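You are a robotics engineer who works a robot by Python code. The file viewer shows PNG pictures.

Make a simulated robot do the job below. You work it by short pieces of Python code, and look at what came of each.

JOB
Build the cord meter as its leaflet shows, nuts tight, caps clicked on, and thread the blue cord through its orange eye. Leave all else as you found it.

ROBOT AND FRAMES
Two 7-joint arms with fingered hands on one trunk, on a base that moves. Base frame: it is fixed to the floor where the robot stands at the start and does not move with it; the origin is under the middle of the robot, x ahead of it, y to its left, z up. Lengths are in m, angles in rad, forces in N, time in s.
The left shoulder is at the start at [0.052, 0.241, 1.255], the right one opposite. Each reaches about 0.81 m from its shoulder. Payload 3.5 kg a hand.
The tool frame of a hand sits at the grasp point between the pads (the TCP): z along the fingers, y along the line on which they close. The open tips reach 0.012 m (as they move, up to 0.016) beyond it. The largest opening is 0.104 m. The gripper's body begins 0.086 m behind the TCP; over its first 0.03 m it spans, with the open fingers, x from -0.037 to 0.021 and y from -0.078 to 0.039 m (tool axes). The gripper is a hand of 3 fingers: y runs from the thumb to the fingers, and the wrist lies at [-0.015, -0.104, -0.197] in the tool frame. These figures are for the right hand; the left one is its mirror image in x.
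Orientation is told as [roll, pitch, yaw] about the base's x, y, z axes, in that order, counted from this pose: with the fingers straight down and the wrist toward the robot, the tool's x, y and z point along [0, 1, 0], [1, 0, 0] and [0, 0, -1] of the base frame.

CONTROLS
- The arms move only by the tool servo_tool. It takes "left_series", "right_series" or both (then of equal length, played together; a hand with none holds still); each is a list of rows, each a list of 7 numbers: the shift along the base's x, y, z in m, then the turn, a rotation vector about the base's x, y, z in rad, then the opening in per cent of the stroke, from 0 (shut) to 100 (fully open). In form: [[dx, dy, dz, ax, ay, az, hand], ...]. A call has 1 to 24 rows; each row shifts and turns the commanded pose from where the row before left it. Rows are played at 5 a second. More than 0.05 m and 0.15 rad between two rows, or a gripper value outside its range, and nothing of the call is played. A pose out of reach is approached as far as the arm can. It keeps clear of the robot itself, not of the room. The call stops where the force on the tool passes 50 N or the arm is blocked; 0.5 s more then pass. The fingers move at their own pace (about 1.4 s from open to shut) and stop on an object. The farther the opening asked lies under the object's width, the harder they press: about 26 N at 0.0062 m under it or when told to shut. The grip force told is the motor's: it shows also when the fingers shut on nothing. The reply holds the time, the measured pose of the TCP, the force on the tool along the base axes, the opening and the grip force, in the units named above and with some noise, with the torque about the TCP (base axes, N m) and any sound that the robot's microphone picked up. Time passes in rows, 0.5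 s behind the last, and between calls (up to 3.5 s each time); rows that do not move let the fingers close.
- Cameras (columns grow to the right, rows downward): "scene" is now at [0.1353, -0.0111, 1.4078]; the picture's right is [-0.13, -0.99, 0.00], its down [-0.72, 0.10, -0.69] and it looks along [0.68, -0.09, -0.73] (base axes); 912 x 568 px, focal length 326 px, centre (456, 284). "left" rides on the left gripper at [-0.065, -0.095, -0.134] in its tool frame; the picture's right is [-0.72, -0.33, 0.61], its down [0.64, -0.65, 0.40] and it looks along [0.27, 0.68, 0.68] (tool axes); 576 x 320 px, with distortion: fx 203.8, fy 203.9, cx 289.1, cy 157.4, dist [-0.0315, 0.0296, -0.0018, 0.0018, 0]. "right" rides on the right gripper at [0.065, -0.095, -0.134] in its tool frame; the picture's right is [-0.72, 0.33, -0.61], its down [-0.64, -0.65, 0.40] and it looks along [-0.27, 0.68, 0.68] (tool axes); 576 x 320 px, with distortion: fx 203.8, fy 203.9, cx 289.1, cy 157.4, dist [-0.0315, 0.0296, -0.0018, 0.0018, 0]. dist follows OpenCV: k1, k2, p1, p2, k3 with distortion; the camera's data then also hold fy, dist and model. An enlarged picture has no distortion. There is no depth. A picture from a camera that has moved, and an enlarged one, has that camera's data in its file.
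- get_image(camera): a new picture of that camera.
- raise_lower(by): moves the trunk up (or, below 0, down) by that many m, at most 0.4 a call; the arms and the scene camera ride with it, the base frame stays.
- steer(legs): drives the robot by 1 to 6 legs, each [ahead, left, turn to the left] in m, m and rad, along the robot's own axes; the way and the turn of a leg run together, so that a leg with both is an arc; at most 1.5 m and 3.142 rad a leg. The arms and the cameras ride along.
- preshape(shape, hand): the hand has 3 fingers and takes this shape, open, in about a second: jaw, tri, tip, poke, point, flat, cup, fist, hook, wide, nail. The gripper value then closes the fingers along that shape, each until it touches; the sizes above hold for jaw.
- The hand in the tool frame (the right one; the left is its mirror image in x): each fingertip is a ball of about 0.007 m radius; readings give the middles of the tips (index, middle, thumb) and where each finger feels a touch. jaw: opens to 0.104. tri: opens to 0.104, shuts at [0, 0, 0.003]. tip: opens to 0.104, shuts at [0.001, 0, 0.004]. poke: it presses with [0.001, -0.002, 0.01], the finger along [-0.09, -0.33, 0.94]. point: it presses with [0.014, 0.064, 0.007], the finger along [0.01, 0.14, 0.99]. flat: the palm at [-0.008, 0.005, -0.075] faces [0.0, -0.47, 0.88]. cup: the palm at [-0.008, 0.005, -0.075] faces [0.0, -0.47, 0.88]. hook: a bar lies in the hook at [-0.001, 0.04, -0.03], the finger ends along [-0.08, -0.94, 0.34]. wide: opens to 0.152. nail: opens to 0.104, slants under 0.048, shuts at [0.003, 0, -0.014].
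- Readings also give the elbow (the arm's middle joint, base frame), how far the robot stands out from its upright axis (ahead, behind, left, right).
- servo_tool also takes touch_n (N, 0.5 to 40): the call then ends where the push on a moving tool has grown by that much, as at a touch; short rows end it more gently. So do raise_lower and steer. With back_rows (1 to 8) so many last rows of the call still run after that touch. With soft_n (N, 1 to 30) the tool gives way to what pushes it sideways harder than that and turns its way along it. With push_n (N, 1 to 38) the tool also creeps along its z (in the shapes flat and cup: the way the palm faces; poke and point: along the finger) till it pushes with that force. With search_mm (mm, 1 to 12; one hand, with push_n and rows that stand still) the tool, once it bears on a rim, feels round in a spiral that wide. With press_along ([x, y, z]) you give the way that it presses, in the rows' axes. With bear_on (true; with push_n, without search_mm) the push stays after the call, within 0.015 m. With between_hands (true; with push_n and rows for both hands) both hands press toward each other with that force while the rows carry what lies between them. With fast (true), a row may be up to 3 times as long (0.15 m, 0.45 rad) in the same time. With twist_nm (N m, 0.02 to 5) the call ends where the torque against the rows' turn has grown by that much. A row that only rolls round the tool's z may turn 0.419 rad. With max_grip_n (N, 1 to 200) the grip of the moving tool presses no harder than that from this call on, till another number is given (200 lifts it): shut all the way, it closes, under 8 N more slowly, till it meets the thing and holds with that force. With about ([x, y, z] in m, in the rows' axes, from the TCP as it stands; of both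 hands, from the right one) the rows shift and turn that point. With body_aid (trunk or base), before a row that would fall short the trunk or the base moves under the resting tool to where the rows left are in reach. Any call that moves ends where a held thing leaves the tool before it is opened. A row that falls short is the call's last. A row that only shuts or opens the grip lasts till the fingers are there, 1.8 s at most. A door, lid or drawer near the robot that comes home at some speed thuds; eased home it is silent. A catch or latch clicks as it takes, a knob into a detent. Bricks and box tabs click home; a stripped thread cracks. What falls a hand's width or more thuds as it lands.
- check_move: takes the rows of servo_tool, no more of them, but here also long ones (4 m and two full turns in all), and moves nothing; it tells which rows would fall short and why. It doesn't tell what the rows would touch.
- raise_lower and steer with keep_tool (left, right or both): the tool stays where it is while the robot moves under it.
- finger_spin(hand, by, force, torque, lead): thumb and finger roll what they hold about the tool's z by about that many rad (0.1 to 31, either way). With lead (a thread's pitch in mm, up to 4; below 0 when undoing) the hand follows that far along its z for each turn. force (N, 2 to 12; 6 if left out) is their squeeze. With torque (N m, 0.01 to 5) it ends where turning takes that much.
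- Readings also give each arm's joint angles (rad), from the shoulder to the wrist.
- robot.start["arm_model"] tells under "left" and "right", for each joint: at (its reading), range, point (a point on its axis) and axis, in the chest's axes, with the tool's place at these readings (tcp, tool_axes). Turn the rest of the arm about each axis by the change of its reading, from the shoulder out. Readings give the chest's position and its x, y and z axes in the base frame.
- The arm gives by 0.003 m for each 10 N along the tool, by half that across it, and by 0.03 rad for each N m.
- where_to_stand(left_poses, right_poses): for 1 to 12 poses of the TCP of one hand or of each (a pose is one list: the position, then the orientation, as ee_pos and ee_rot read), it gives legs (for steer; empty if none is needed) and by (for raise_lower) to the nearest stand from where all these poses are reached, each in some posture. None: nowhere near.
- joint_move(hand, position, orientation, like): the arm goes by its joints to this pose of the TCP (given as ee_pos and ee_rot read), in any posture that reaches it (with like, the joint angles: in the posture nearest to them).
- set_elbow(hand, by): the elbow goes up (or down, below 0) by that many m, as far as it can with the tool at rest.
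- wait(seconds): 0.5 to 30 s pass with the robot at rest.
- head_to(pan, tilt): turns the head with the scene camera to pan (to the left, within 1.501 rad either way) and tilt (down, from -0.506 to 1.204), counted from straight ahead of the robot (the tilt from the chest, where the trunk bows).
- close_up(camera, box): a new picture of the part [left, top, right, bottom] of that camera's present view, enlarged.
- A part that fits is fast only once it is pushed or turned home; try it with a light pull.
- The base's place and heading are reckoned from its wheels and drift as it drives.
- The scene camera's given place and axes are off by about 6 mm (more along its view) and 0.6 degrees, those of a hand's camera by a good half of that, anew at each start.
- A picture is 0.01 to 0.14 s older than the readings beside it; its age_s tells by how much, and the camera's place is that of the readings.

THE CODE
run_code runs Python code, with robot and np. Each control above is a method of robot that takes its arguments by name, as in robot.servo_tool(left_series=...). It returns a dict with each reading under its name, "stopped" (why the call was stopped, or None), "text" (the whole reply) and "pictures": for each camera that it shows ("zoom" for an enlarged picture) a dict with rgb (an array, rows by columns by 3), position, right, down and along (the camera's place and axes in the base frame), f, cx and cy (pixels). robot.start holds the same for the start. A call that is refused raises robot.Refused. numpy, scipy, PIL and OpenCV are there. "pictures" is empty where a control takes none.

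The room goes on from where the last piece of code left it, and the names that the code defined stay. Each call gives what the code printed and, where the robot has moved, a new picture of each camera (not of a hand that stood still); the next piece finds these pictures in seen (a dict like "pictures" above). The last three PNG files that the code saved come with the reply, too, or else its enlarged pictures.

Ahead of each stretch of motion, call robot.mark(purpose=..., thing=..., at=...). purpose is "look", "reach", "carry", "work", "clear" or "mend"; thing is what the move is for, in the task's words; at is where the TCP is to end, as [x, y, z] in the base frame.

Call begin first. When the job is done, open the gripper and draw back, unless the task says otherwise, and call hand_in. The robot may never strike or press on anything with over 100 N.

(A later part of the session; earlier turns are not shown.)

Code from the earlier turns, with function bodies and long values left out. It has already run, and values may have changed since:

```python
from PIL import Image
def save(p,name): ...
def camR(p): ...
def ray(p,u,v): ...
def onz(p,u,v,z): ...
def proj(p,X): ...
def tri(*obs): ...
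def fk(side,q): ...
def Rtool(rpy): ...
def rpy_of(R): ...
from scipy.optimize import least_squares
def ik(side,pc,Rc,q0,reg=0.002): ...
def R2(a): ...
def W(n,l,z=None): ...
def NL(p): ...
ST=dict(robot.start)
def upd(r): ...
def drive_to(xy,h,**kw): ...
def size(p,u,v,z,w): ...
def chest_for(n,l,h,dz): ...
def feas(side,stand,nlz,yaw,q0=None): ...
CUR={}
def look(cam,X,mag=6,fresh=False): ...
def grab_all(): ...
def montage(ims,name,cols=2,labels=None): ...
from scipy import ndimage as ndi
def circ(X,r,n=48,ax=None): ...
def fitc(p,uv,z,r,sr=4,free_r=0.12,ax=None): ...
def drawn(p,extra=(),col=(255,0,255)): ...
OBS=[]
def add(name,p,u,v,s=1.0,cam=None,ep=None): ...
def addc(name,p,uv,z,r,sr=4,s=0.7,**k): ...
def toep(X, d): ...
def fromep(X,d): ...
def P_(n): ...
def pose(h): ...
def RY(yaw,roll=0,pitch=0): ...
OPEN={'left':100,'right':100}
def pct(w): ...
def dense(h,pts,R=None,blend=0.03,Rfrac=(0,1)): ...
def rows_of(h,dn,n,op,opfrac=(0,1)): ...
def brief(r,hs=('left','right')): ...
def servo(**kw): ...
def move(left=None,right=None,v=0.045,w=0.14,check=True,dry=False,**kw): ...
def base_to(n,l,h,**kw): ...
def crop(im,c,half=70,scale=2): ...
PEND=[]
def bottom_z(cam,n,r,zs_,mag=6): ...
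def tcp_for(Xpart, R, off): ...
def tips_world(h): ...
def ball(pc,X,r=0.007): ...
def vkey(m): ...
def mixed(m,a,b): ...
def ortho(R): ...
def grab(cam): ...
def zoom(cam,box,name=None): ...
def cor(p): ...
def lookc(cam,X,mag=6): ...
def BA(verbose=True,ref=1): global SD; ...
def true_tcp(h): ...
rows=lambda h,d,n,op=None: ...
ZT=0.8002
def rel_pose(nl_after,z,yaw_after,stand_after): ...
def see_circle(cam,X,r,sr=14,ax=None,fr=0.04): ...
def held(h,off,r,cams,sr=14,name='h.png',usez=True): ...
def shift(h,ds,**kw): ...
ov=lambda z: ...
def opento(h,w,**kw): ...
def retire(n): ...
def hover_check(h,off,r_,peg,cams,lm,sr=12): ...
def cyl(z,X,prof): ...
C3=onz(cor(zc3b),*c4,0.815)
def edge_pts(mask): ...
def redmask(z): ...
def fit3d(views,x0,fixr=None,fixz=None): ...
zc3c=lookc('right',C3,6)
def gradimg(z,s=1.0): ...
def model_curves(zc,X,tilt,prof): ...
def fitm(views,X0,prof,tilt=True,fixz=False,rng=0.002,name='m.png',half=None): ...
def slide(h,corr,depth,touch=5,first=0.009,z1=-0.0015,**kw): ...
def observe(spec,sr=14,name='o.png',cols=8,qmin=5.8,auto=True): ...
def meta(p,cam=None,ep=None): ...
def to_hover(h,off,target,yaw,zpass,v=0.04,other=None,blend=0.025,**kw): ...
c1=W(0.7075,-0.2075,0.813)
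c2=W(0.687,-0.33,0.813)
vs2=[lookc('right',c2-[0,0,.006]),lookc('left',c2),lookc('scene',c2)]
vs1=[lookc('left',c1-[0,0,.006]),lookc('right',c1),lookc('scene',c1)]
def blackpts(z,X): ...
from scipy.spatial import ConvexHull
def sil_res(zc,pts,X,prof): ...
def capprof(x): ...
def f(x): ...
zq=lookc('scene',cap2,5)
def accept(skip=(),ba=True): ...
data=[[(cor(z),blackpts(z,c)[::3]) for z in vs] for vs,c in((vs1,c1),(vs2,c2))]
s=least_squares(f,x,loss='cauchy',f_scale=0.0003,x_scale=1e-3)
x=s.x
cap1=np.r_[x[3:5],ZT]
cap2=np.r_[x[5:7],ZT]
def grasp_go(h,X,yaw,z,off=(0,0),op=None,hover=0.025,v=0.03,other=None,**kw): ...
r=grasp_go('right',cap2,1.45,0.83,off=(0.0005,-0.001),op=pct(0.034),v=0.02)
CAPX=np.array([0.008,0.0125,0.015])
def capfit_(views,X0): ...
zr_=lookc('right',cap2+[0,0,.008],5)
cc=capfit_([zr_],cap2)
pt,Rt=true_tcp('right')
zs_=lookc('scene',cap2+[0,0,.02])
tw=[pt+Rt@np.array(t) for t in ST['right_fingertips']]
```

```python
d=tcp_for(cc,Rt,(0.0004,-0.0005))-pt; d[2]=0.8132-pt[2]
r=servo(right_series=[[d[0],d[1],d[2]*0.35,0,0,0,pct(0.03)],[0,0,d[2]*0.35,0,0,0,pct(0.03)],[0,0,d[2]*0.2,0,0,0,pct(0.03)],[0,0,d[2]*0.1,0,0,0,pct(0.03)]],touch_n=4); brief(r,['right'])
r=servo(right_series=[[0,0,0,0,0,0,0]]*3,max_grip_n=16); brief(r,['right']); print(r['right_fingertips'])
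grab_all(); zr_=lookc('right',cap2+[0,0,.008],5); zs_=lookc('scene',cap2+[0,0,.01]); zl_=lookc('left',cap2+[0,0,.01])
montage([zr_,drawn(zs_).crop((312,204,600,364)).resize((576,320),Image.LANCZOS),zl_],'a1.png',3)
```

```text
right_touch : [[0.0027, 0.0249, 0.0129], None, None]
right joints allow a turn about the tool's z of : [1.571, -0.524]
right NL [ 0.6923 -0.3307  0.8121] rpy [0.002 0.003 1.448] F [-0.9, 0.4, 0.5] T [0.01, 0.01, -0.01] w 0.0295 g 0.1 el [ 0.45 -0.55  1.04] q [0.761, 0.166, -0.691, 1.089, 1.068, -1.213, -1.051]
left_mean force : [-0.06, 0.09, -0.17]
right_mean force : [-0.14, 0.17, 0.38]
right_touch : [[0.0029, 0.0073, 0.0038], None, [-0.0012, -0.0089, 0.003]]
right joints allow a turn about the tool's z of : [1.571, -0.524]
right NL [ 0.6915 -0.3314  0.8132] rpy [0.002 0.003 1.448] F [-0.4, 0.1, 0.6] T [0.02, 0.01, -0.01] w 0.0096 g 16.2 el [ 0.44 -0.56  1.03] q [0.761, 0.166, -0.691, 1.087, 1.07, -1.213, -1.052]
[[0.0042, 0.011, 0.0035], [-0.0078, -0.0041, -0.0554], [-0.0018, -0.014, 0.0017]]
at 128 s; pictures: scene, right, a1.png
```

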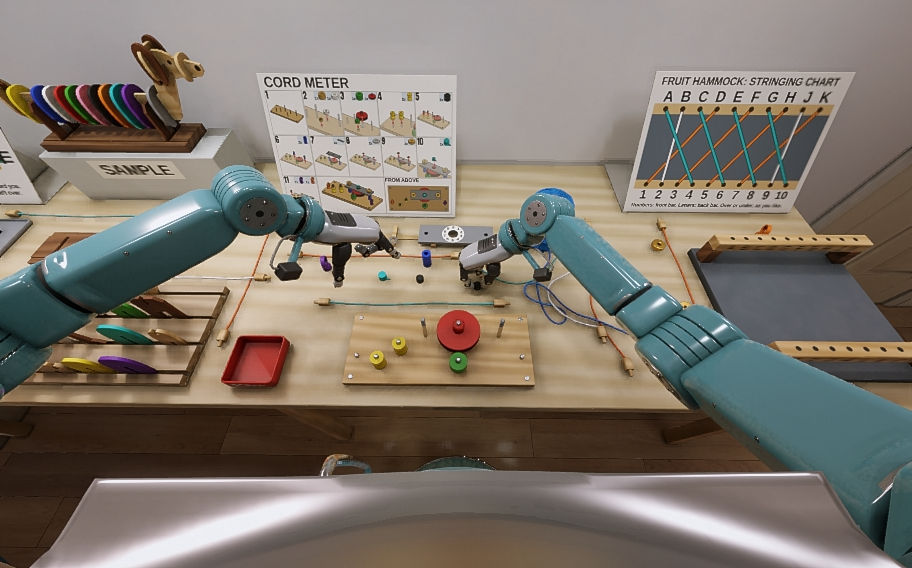

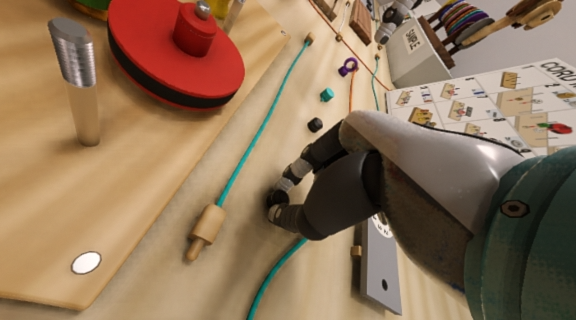

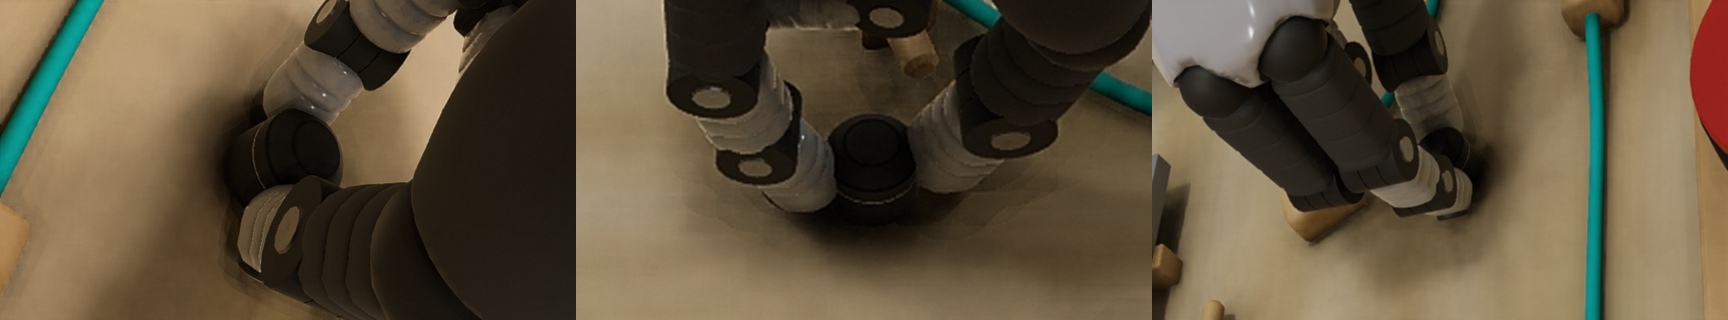

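```python
offc=np.array([0.001,-0.001,0.8132-(ZT+0.015)])
CAPM=[(0.0048,0,'full'),(0.008,-0.0025,'full'),(0.008,-0.015,'near'),(0.008,-0.0085,'near')]
pt,_=true_tcp('right'); Rn=RY(1.45); p=pose('right')[0]; d=P_('g')+[0,0,0.015+0.004]-Rn@offc-pt
pl,_=true_tcp('left'); Rl=RY(-1.25); q=pose('left')[0]; tg=tcp_for(cap1,Rl,(-0.0005,-0.0005)); tg[2]=0.832; dl=tg-pl
robot.mark(purpose='carry',thing='black cap',at=list(p+d-[0,0,0.012]))
r=move(right=dict(pts=[p+[0,0,0.095],p+d+[0,0,0.035],p+d],R=Rn,blend=0.04),left=dict(pts=[q+[dl[0],dl[1],-0.02],q+dl],R=Rl,op=pct(0.034),opfrac=(0,0.5),Rfrac=(0,0.7),blend=0.03),v=0.035)
observe({'scene':['scrFL','scrFR','eR','y1','eL'],'right':['y1','y2','eR','scrFL'],'left':['scrBL','sL','y2','y1','blue1','plR']},sr=12)
pt,Rt=true_tcp('right'); Xg=pt+Rt@offc
vs=[v for v in (lookc('right',Xg-[0,0,.008],5),lookc('scene',Xg-[0,0,.008],6),lookc('left',Xg-[0,0,.008],6)) if v is not None]
Xc,up=fitm(vs,Xg,CAPM,rng=0.0021); print('err',NL(P_('g')-(Xc-up*0.015)),Rt.T@(Xc-pt))
```

```text
right_touch : [[0.0046, 0.0076, 0.0043], None, [0.0042, -0.0091, 0.0022]]
left joints allow a turn about the tool's z of : [0.698, -2.793]
right joints allow a turn about the tool's z of : [1.047, -3.316]
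left NL [ 0.711  -0.2099  0.8315] rpy [ 0.005  0.004 -1.246] F [-0.3, -0.1, -0.3] T [-0.03, 0.01, -0.02] w 0.0348 g 0.0 el [0.47 0.05 1.09] q [0.976, 0.421, -1.178, 1.215, 1.367, -0.888, -0.698]
right NL [ 0.511  -0.287   0.8724] rpy [ 0.    -0.005  1.445] F [-0.1, -0.3, 0.4] T [0.02, -0.02, 0.01] w 0.0089 g 16.3 el [ 0.35 -0.61  0.99] q [0.417, 0.349, -0.827, 2.021, 0.796, -1.363, -0.443]
ep 7 [ 0.9  -1.57 -0.11  0.04  0.03 -6.25] rms mm 0.13 worst [('eR', 'scene', 0.29), ('eR', 'scene', 0.27), ('g', 'scene', 0.25)]
fit NL [ 0.509  -0.2857  0.8735] axis NL [0.1449 0.1861 0.9718] q 3.18
err [ 0.0026 -0.0004 -0.0021] [ 0.0017  0.0012 -0.0008]
at 131 s; pictures: scene, right, left, o.png, m.png
```

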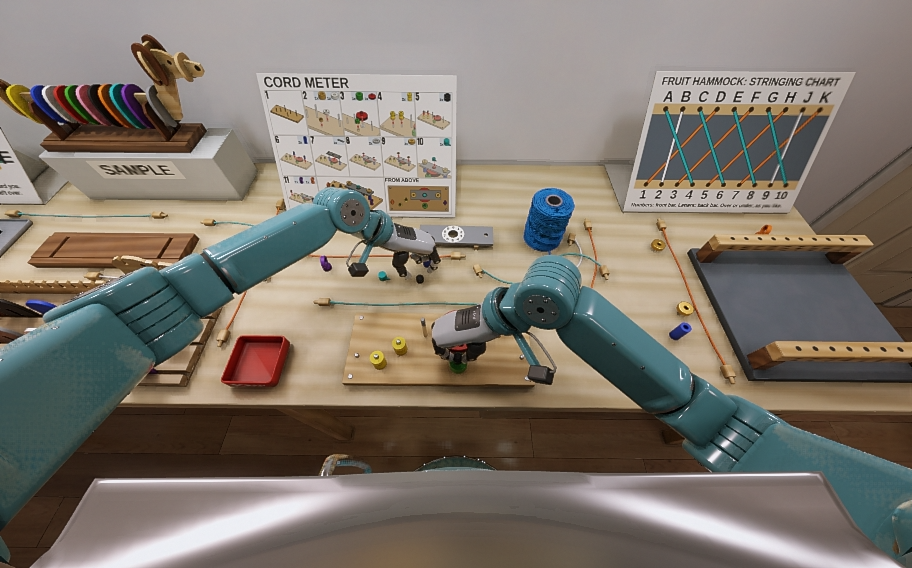

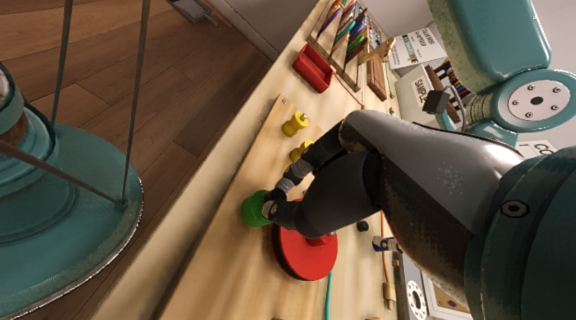

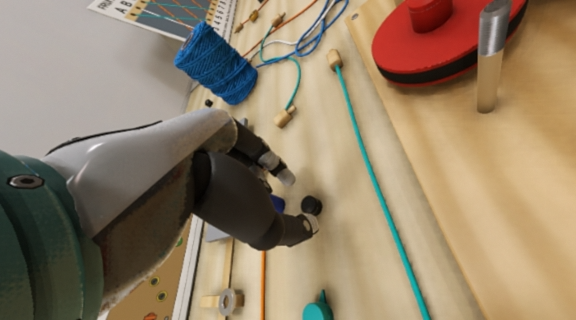

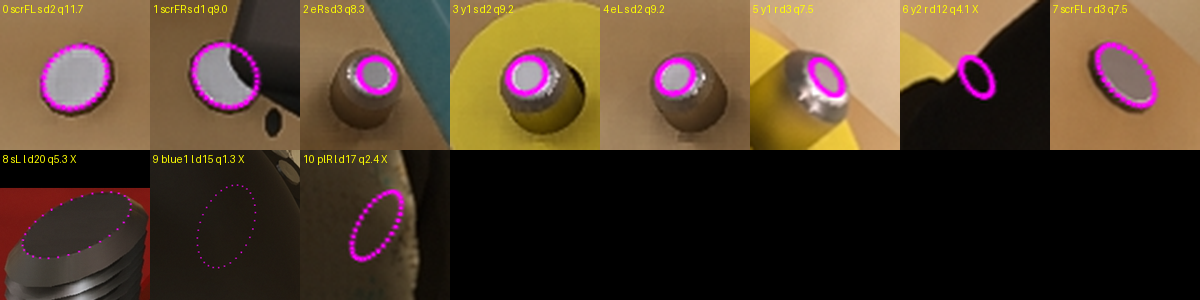

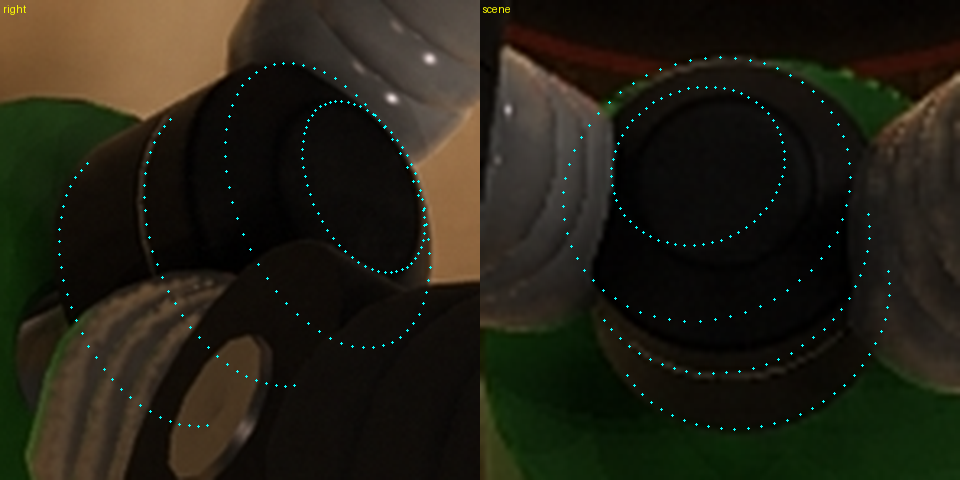

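```python
def bright(z,g=0.5):
    q={k:v for k,v in z.items() if isinstance(k,str) and k!='ov'}; q['rgb']=(255*(np.asarray(z['rgb'])/255.0)**g).astype(np.uint8); return q
zl_=lookc('left',cap1+[0,0,.008],6); cc1=capfit_([zl_],cap1); print(NL(cc1),NL(cap1))
b=bright(zc3c); C3b=capfit_([zc3c],np.r_[C3[:2],ZT]); print('cap3',NL(C3b))
prof=[(0.0048,0.015),(0.008,0.012),(0.008,0.0065),(0.008,0)]
im=crop(drawn(b,cyl(b,C3b,[(r_,ZT+z_) for r_,z_ in prof])),proj(cor(b),C3b+[0,0,.007]),80,4)
montage([im]+[crop(drawn(bright(v)),proj(cor(v),Xg-[0,0,.007]),80,4) for v in vs],'a1.png',3)
print(ST['right_fingertips'])
```

```text
[ 0.7091 -0.2094  0.8002] [ 0.7099 -0.209   0.8002]
cap3 [ 0.9479 -0.5379  0.8002]
[[0.0037, 0.0115, 0.0054], [-0.0084, -0.0035, -0.0581], [0.0043, -0.0138, 0.0028]]
at 131 s; pictures: a1.png
```

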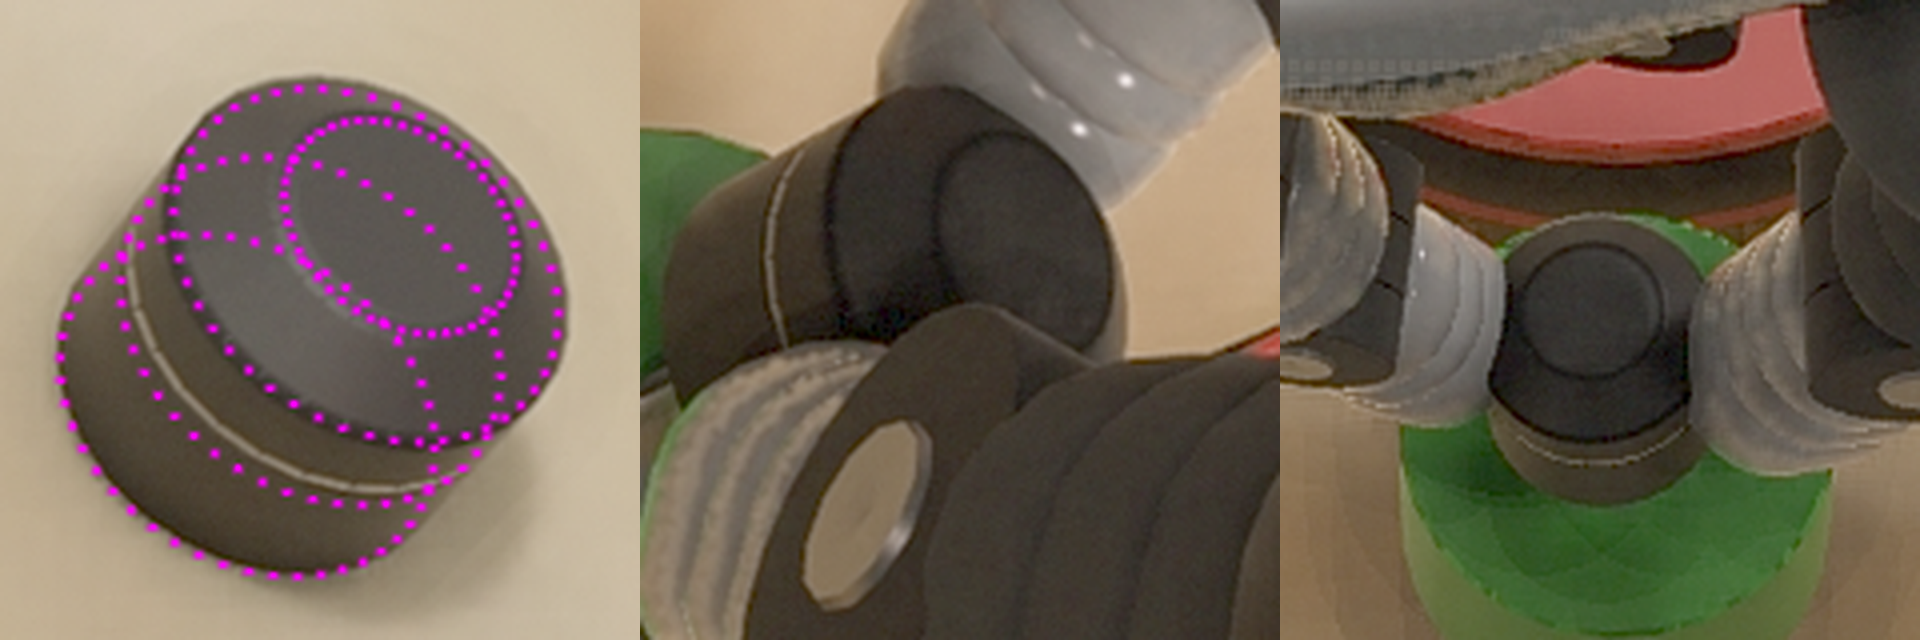

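```python
CAPM=[(0.005,0,'full'),(0.008,-0.003,'full'),(0.008,-0.015,'near'),(0.008,-0.007,'near')]
vb=[bright(v) for v in vs]
X0=pt+Rt@np.array([0.003,-0.001,-0.002])
Xc,up=fitm(vb,X0,CAPM,rng=0.0021,tilt=False); print('err',NL(P_('g')-(Xc-up*0.015)),Rt.T@(Xc-pt))
Xc,up=fitm(vb,Xc,CAPM,rng=0.0007,tilt=True,name='m2.png'); print('err',NL(P_('g')-(Xc-up*0.015)),Rt.T@(Xc-pt))
```

```text
fit NL [ 0.5069 -0.2875  0.8747] axis NL [0. 0. 1.] q 4.06
err [ 0.0026 -0.0014 -0.0029] [ 0.0036 -0.0009 -0.002 ]
fit NL [ 0.507  -0.2874  0.8747] axis NL [0.0287 0.0216 0.9994] q 4.13
err [ 0.0029 -0.0012 -0.0028] [ 0.0035 -0.0008 -0.002 ]
at 131 s; pictures: m.png, m2.png
```

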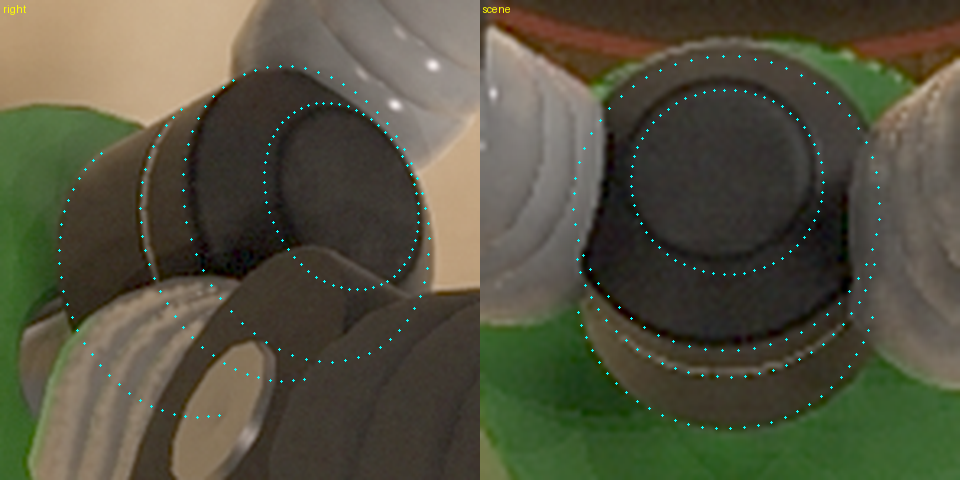

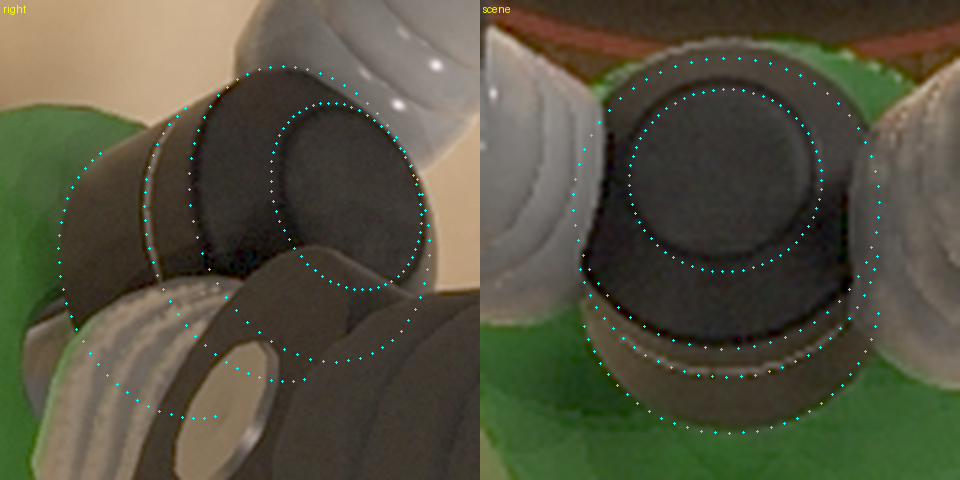

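```python
robot.mark(purpose='work',thing='black cap',at=list(pose('right')[0]+W(0.0028,-0.0013,-0.0115)))
r=servo(right_series=[list(W(0.0028,-0.0013,0))+[0,0,0,0],[0,0,0,0,0,0,0]]+rows('right',[0,0,-0.012],8),touch_n=6); brief(r,['right']); print(r['right_fingertips'])
grab_all(); vs=[lookc('right',P_('g'),5),lookc('scene',P_('g'),6)]
montage([crop(drawn(bright(v)),proj(cor(v),P_('g')),100,3) for v in vs],'a1.png',3)
```

```text
right_touch : [[0.0035, 0.007, 0.0042], None, [0.0044, -0.0097, 0.0035]]
right joints allow a turn about the tool's z of : [1.222, -3.316]
right NL [ 0.5145 -0.2879  0.862 ] rpy [ 0.    -0.007  1.445] F [-1.2, -0.8, 5.1] T [0.04, 0.02, -0.01] w 0.0088 g 15.7 el [ 0.35 -0.61  0.99] q [0.41, 0.353, -0.829, 1.99, 0.799, -1.332, -0.471]
[[0.0037, 0.0115, 0.0054], [-0.0081, -0.0032, -0.0592], [0.0043, -0.0138, 0.0028]]
at 134 s; pictures: scene, right, a1.png
```

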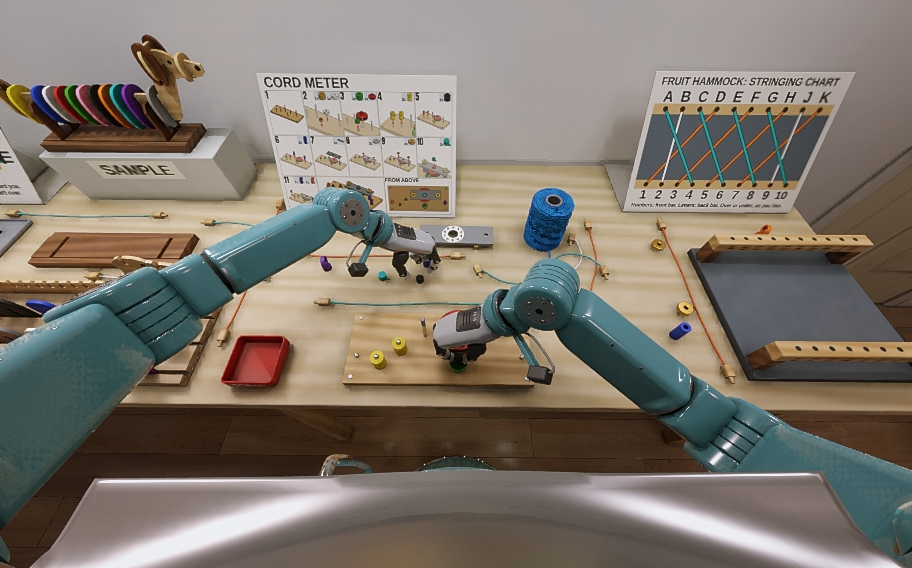

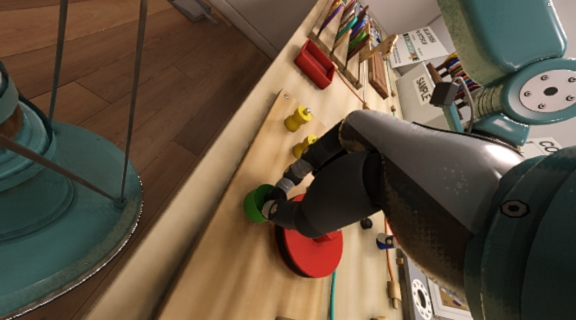

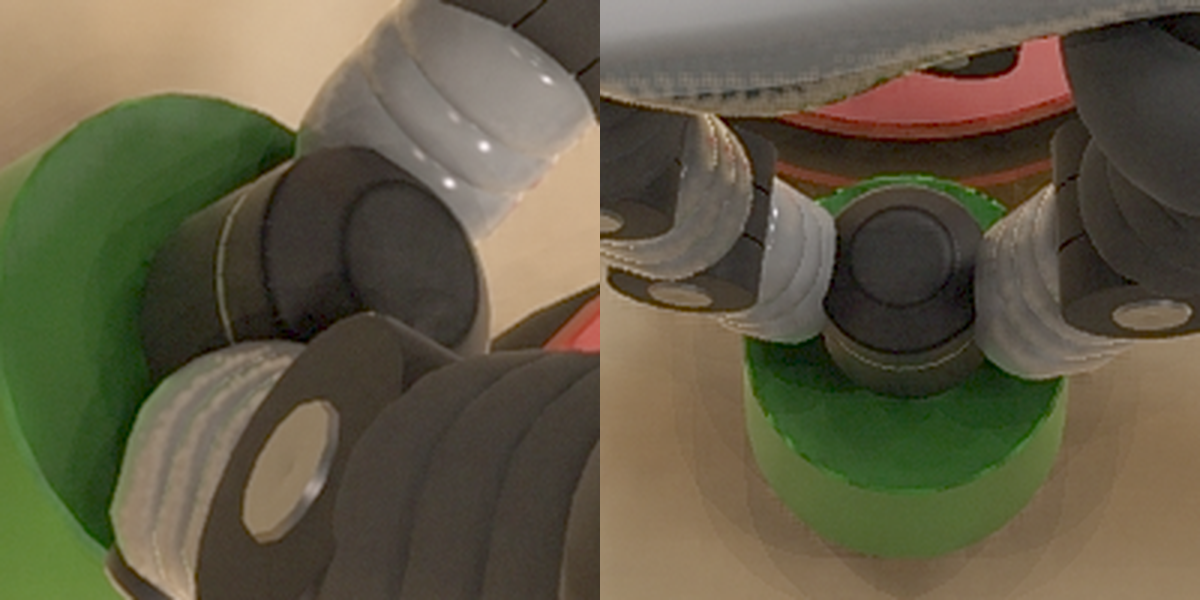

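```python
r=servo(right_series=rows('right',[0,0,-0.005],5),touch_n=13); brief(r,['right']); print(r['right_fingertips'])
```

```text
right_touch : [[0.0045, 0.008, 0.0046], None, [0.0039, -0.0094, 0.0033]]
right joints allow a turn about the tool's z of : [1.222, -3.316]
right NL [ 0.5137 -0.2876  0.8604] rpy [-0.002 -0.006  1.449] F [-1.1, 0.8, 11.5] T [0.01, 0.05, 0.04] w 0.0089 g 16.2 el [ 0.35 -0.61  0.99] q [0.407, 0.354, -0.829, 1.984, 0.801, -1.323, -0.478]
[[0.0037, 0.0115, 0.0054], [-0.0081, -0.0032, -0.0592], [0.0043, -0.0138, 0.0028]]
at 135 s; pictures: scene
```

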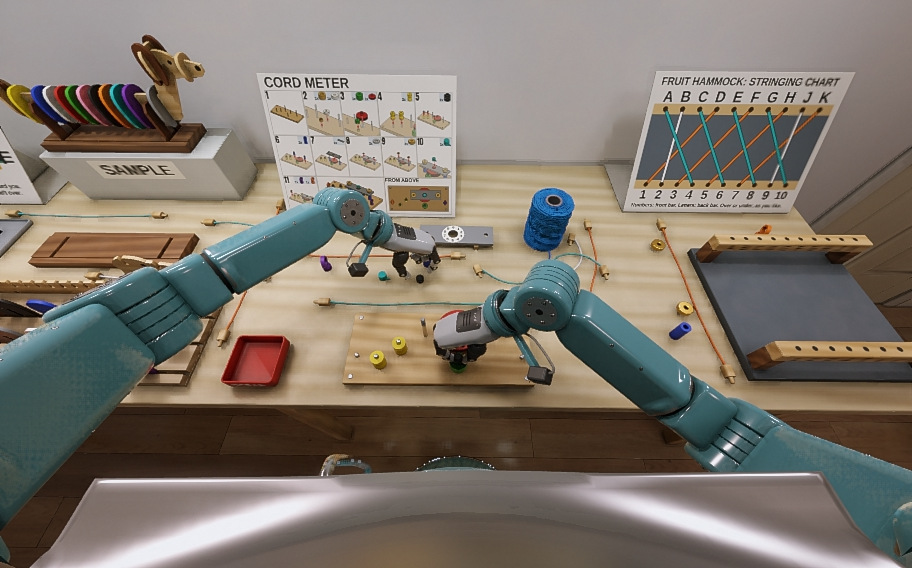

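```python
print(r['text'][-600:])
observe({'right':['y1','scrFL','eL'],'scene':['scrFL','y1','eL','eR']},sr=8)
vs=[lookc('right',P_('g'),5),lookc('scene',P_('g'),6)]
Xc,up=fitm([bright(v) for v in vs],P_('g')+[0,0,0.0075],CAPM,rng=0.0007,tilt=True); print(NL(Xc-P_('g')))
Xg_,_=fitm([lookc('right',P_('g')-[0,0,.01],3.5),vs[1]],P_('g')-[0,0,0.0087],[(0.0157,0,'near'),(0.016,-0.02,'near')],rng=0.0007,tilt=False,name='m2.png'); print(NL(Xg_-P_('g')))
```

```text
0054], [-0.0081, -0.0032, -0.0592], [0.0043, -0.0138, 0.0028]]
right_touch: [[0.0045, 0.008, 0.0046], -, [0.0039, -0.0094, 0.0033]]
right_joint angles: [0.407, 0.354, -0.829, 1.984, 0.801, -1.323, -0.478]
right_elbow: [0.4659, -0.524, 0.9881]
right joints allow a turn about the tool's z of: [1.222, -3.316]
trunk travel left (down, up): [-0.354, 0.4]
robot x, y, heading: [0.24, -0.2382, 0.204]
stands out: [0.563, 0.24, 0.416, 0.395]
chest position: [0.2716, -0.2331, 1.2598]
chest axes: [[0.9757, 0.2006, -0.0877], [-0.2014, 0.9795, -0.0001], [0.0859, 0.0177, 0.9961]]
head pan, tilt: [0.0, 0.998]
drop eL right 1.82
ep 7 [ 0.92 -1.58 -0.11  0.03  0.04 -6.3 ] rms mm 0.13 worst [('eR', 'scene', 0.28), ('eR', 'scene', 0.27), ('y1', 'scene', 0.26)]
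fit NL [ 0.5108 -0.2882  0.8648] axis NL [0.0931 0.0599 0.9938] q 4.47
[0.0013 0.0007 0.0079]
fit NL [ 0.509  -0.289   0.8496] axis NL [0. 0. 1.] q 3.71
[-0.0005 -0.0001 -0.0073]
at 135 s; pictures: o.png, m.png, m2.png
```

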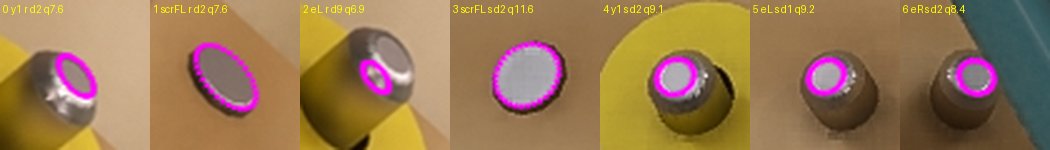

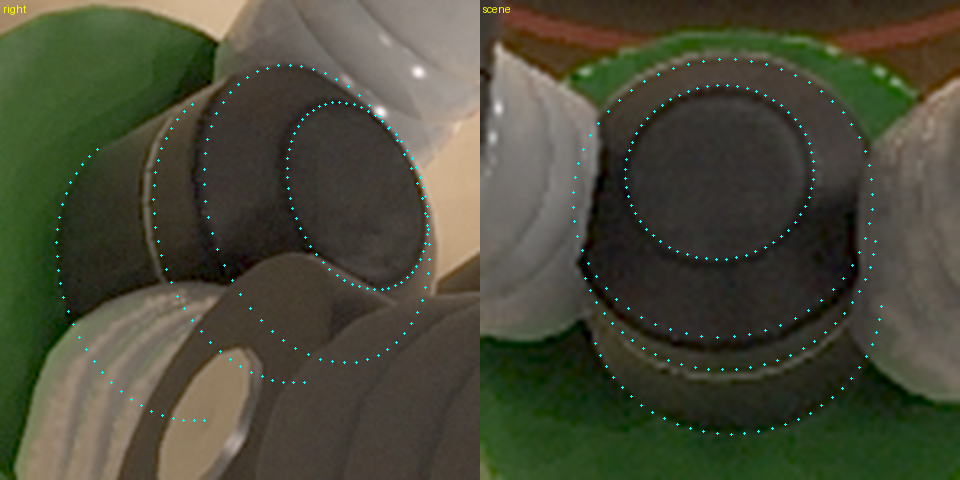

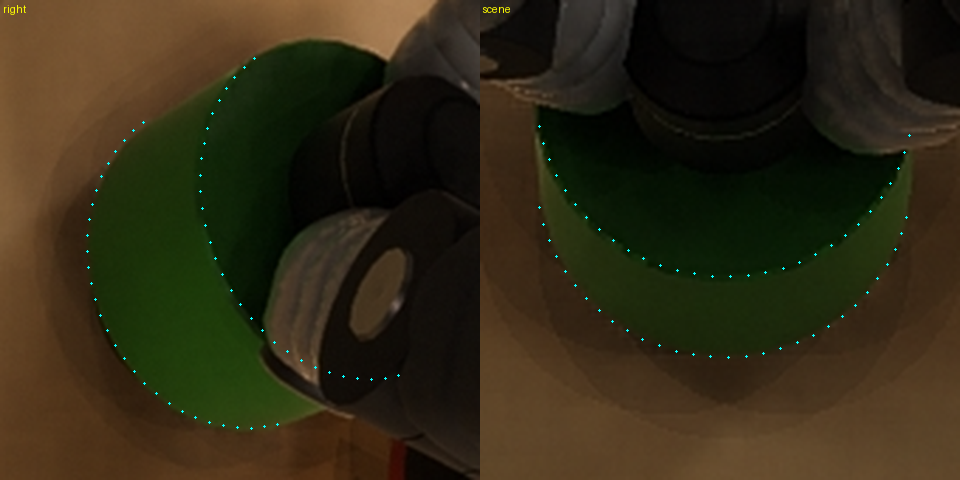

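```python
r=servo(right_series=[[0,0,0,0,0,0,0]]*6,push_n=22,max_grip_n=26); brief(r,['right']); print(r['right_fingertips']); print(r['text'][-400:])
```

```text
left_mean force : [-0.14, 0.13, 0.21]
right_mean force : [-2.14, -1.65, 19.75]
right_touch : [[0.002, 0.0083, 0.0058], None, [0.0046, -0.0108, 0.0041]]
right joints allow a turn about the tool's z of : [1.222, -3.316]
right NL [ 0.5153 -0.2869  0.8592] rpy [-0.004 -0.014  1.446] F [-2.6, -1.4, 21.9] T [0.05, 0.06, -0.03] w 0.009 g 26.3 el [ 0.35 -0.61  0.99] q [0.405, 0.354, -0.829, 1.981, 0.801, -1.312, -0.482]
[[0.0004, 0.0087, 0.003], [-0.0081, -0.0032, -0.0592], [0.0054, -0.0139, 0.0033]]
.482]
right_elbow: [0.466, -0.5256, 0.9883]
right joints allow a turn about the tool's z of: [1.222, -3.316]
trunk travel left (down, up): [-0.354, 0.4]
robot x, y, heading: [0.24, -0.2382, 0.204]
stands out: [0.562, 0.24, 0.416, 0.395]
chest position: [0.2712, -0.2341, 1.2586]
chest axes: [[0.9758, 0.2006, -0.0871], [-0.2014, 0.9795, 0.0001], [0.0854, 0.0174, 0.9962]]
head pan, tilt: [0.0, 0.998]
at 136 s; pictures: scene
```

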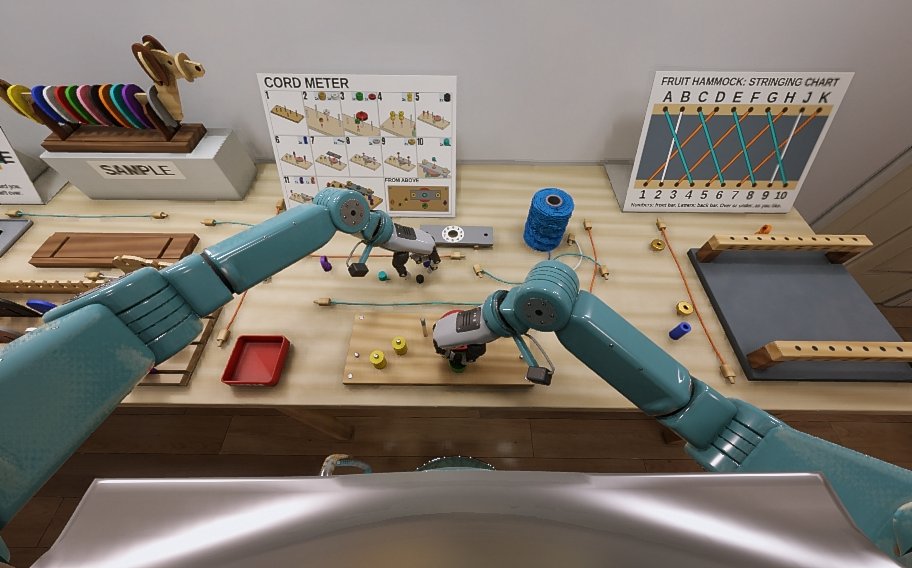

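```python
robot.mark(purpose='work',thing='black cap',at=list(pose('right')[0]+[0,0,0.003]))
r=servo(right_series=rows('right',[0,0,0.008],4)+[[0,0,0,0,0,0,0]]*2); brief(r,['right'])
grab_all(); vs=[lookc('right',P_('g'),5),lookc('scene',P_('g'),6)]
Xc,up=fitm([bright(v) for v in vs],P_('g')+[0,0,0.0075],CAPM,rng=0.0007,tilt=True); print(NL(Xc-P_('g')))
```

```text
left_mean force : [0.2, 0.04, 0.12]
right_mean force : [-0.82, 2.14, 5.15]
right_touch : [[0.0019, 0.0074, 0.0048], None, [0.0039, -0.0096, 0.0033]]
right joints allow a turn about the tool's z of : [1.222, -3.316]
right NL [ 0.514  -0.2887  0.8588] rpy [ 0.001 -0.008  1.445] F [-1.4, 2.2, 4.6] T [0.04, 0.03, -0.05] w 0.009 g 25.8 el [ 0.35 -0.61  0.99] q [0.407, 0.354, -0.833, 1.986, 0.798, -1.323, -0.473]
fit NL [ 0.5115 -0.2884  0.8642] axis NL [0.083  0.1116 0.9903] q 4.25
[0.002  0.0006 0.0073]
at 138 s; pictures: scene, m.png
```

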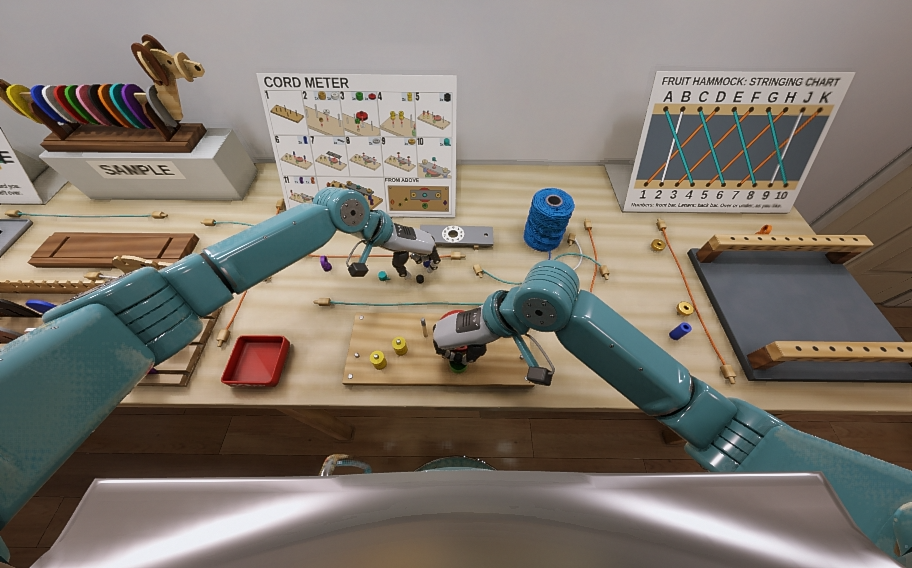

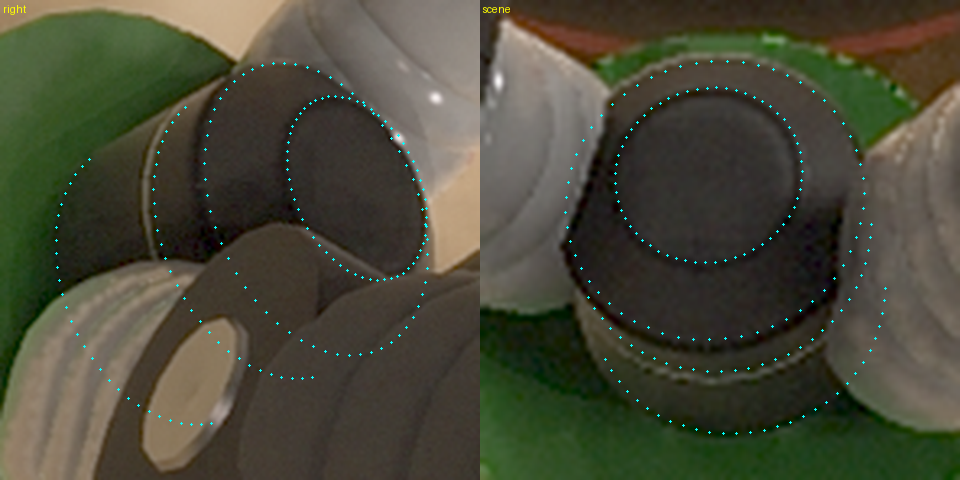

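```python
r=servo(right_series=rows('right',[0,0,0.005],3)+[[0,0,0,0,0,0,0]]*2); brief(r,['right'])
```

```text
left_mean force : [0.09, -0.44, 0.4]
right_mean force : [-0.5, 3.32, -0.52]
right_touch : [[0.0011, 0.0071, 0.0032], None, [0.0021, -0.0083, 0.0021]]
right joints allow a turn about the tool's z of : [1.222, -3.316]
right NL [ 0.5139 -0.287   0.8623] rpy [ 0.    -0.005  1.446] F [-0.5, 2.9, -0.8] T [0.01, 0.01, -0.03] w 0.0089 g 25.5 el [ 0.35 -0.61  0.99] q [0.412, 0.354, -0.833, 1.993, 0.799, -1.332, -0.466]
at 139 s; pictures: scene
```

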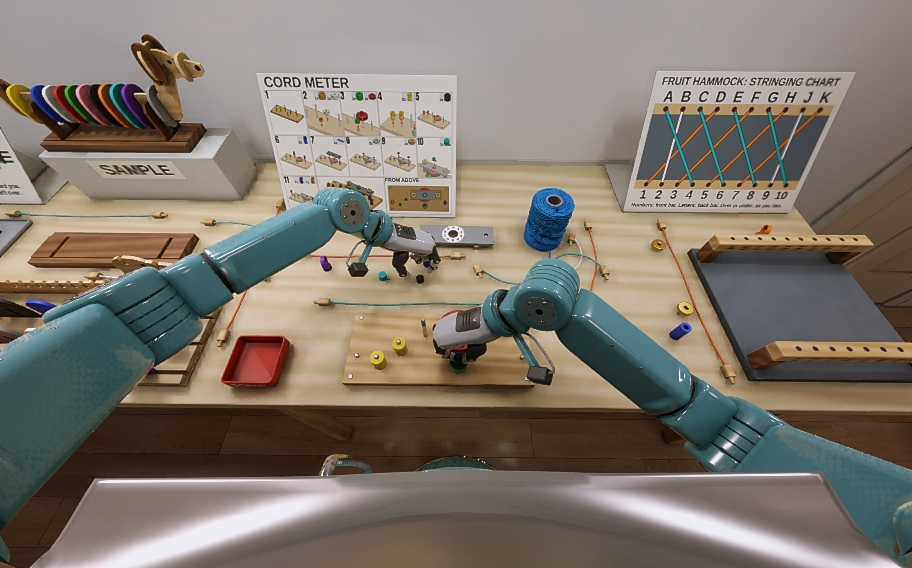

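```python
observe({'right':['y1','scrFL'],'scene':['scrFL','y1','eL','eR']},sr=8)
vs=[lookc('right',P_('g'),5),lookc('scene',P_('g'),6)]
Xc,up=fitm([bright(v) for v in vs],P_('g')+[0.001,0,0.009],CAPM,rng=0.0014,tilt=True); print(NL(Xc-P_('g')))
montage([crop(drawn(bright(v)),proj(cor(v),P_('g')),100,3) for v in vs],'a1.png',3)
```

```text
ep 7 [ 0.96 -1.56 -0.11  0.03  0.04 -6.4 ] rms mm 0.13 worst [('eR', 'scene', 0.27), ('y1', 'scene', 0.27), ('eR', 'scene', 0.27)]
fit NL [ 0.5112 -0.288   0.868 ] axis NL [0.1238 0.0855 0.9886] q 4.33
[0.0017 0.0009 0.0111]
at 139 s; pictures: o.png, m.png, a1.png
```

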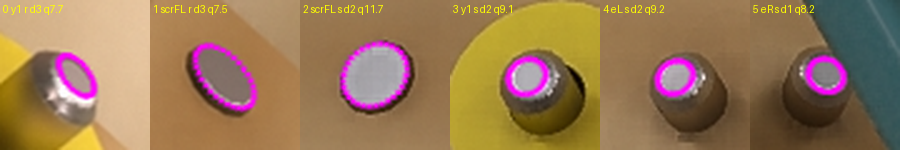

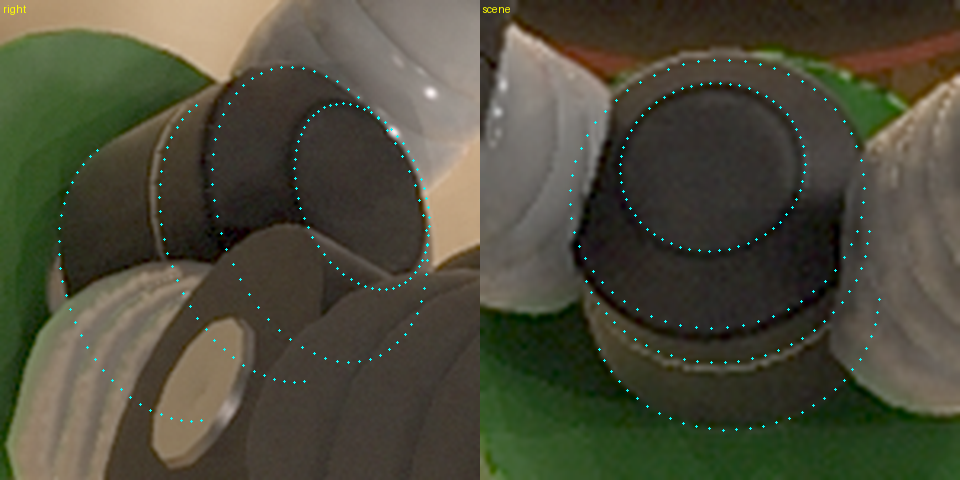

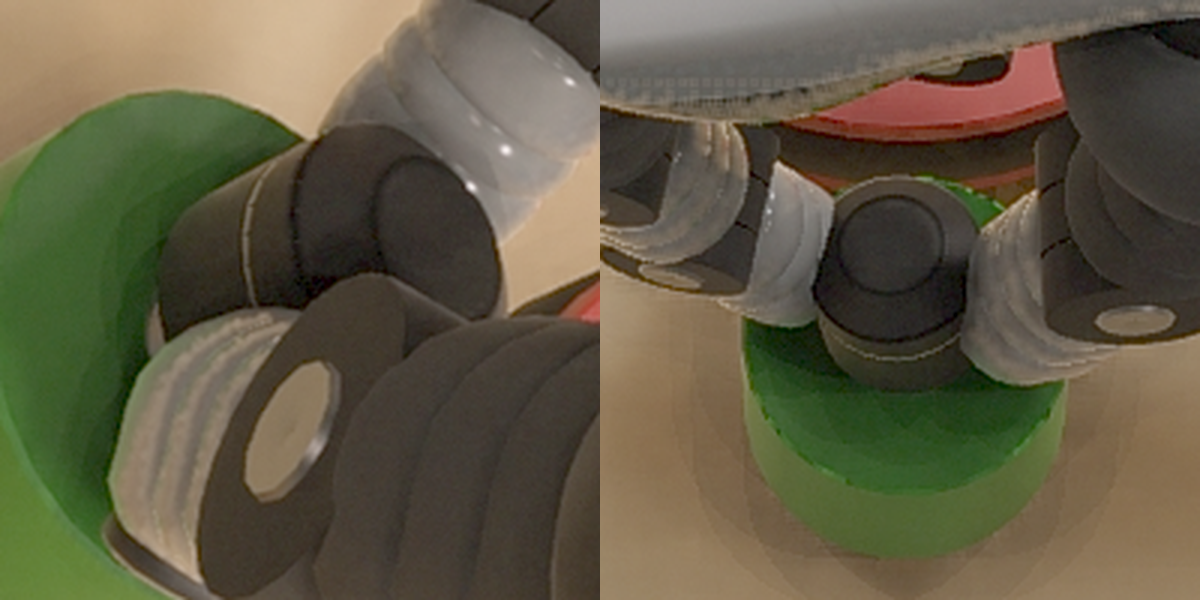

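```python
robot.mark(purpose='mend',thing='black cap',at=list(pose('right')[0]+[0,0,0.014]))
r=servo(right_series=[list(W(0,0.0007,-0.002))+[0,0,0,0],[0,0,0,0,0,0,pct(0.026)],[0,0,0.008,0,0,0,pct(0.026)],[0,0,0.0105,0,0,0,pct(0.026)],[0,0,0,0,0,0,0]],max_grip_n=20); brief(r,['right']); print(r['right_fingertips'])
observe({'right':['y1','scrFL'],'scene':['scrFL','y1','eL','eR']},sr=8)
vs=[lookc('right',P_('g')+[0,0,.008],4),lookc('scene',P_('g'),6)]
Xc,up=fitm([bright(v) for v in vs],P_('g')+[0.0,0,0.008],CAPM,rng=0.0014,tilt=True); print(NL(Xc-P_('g')))
montage([crop(drawn(bright(v)),proj(cor(v),P_('g')+[0,0,.01]),100,3) for v in vs],'a1.png',3)
pt,Rt=true_tcp('right'); print('cap top in tool',Rt.T@(Xc-pt))
```

```text
right joints allow a turn about the tool's z of : [1.222, -3.316]
right NL [ 0.5137 -0.2884  0.8786] rpy [ 0.    -0.003  1.446] F [0.3, 0.0, -0.5] T [0.0, 0.0, 0.01] w 0.0 g 19.7 el [ 0.36 -0.61  0.99] q [0.435, 0.353, -0.824, 2.028, 0.812, -1.375, -0.435]
[[0.0016, 0.0039, 0.0039], [-0.0095, -0.0044, -0.0499], [-0.001, -0.0034, 0.0028]]
ep 7 [ 0.96 -1.57 -0.1   0.02  0.04 -6.42] rms mm 0.13 worst [('y1', 'scene', 0.27), ('eR', 'scene', 0.26), ('eR', 'scene', 0.26)]
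fit NL [ 0.5089 -0.2893  0.8656] axis NL [-0.0119 -0.0037  0.9999] q 4.3
[-0.0006 -0.0004  0.0087]
cap top in tool [ 0.0052 -0.0015  0.0136]
at 142 s; pictures: scene, right, o.png, m.png, a1.png
```

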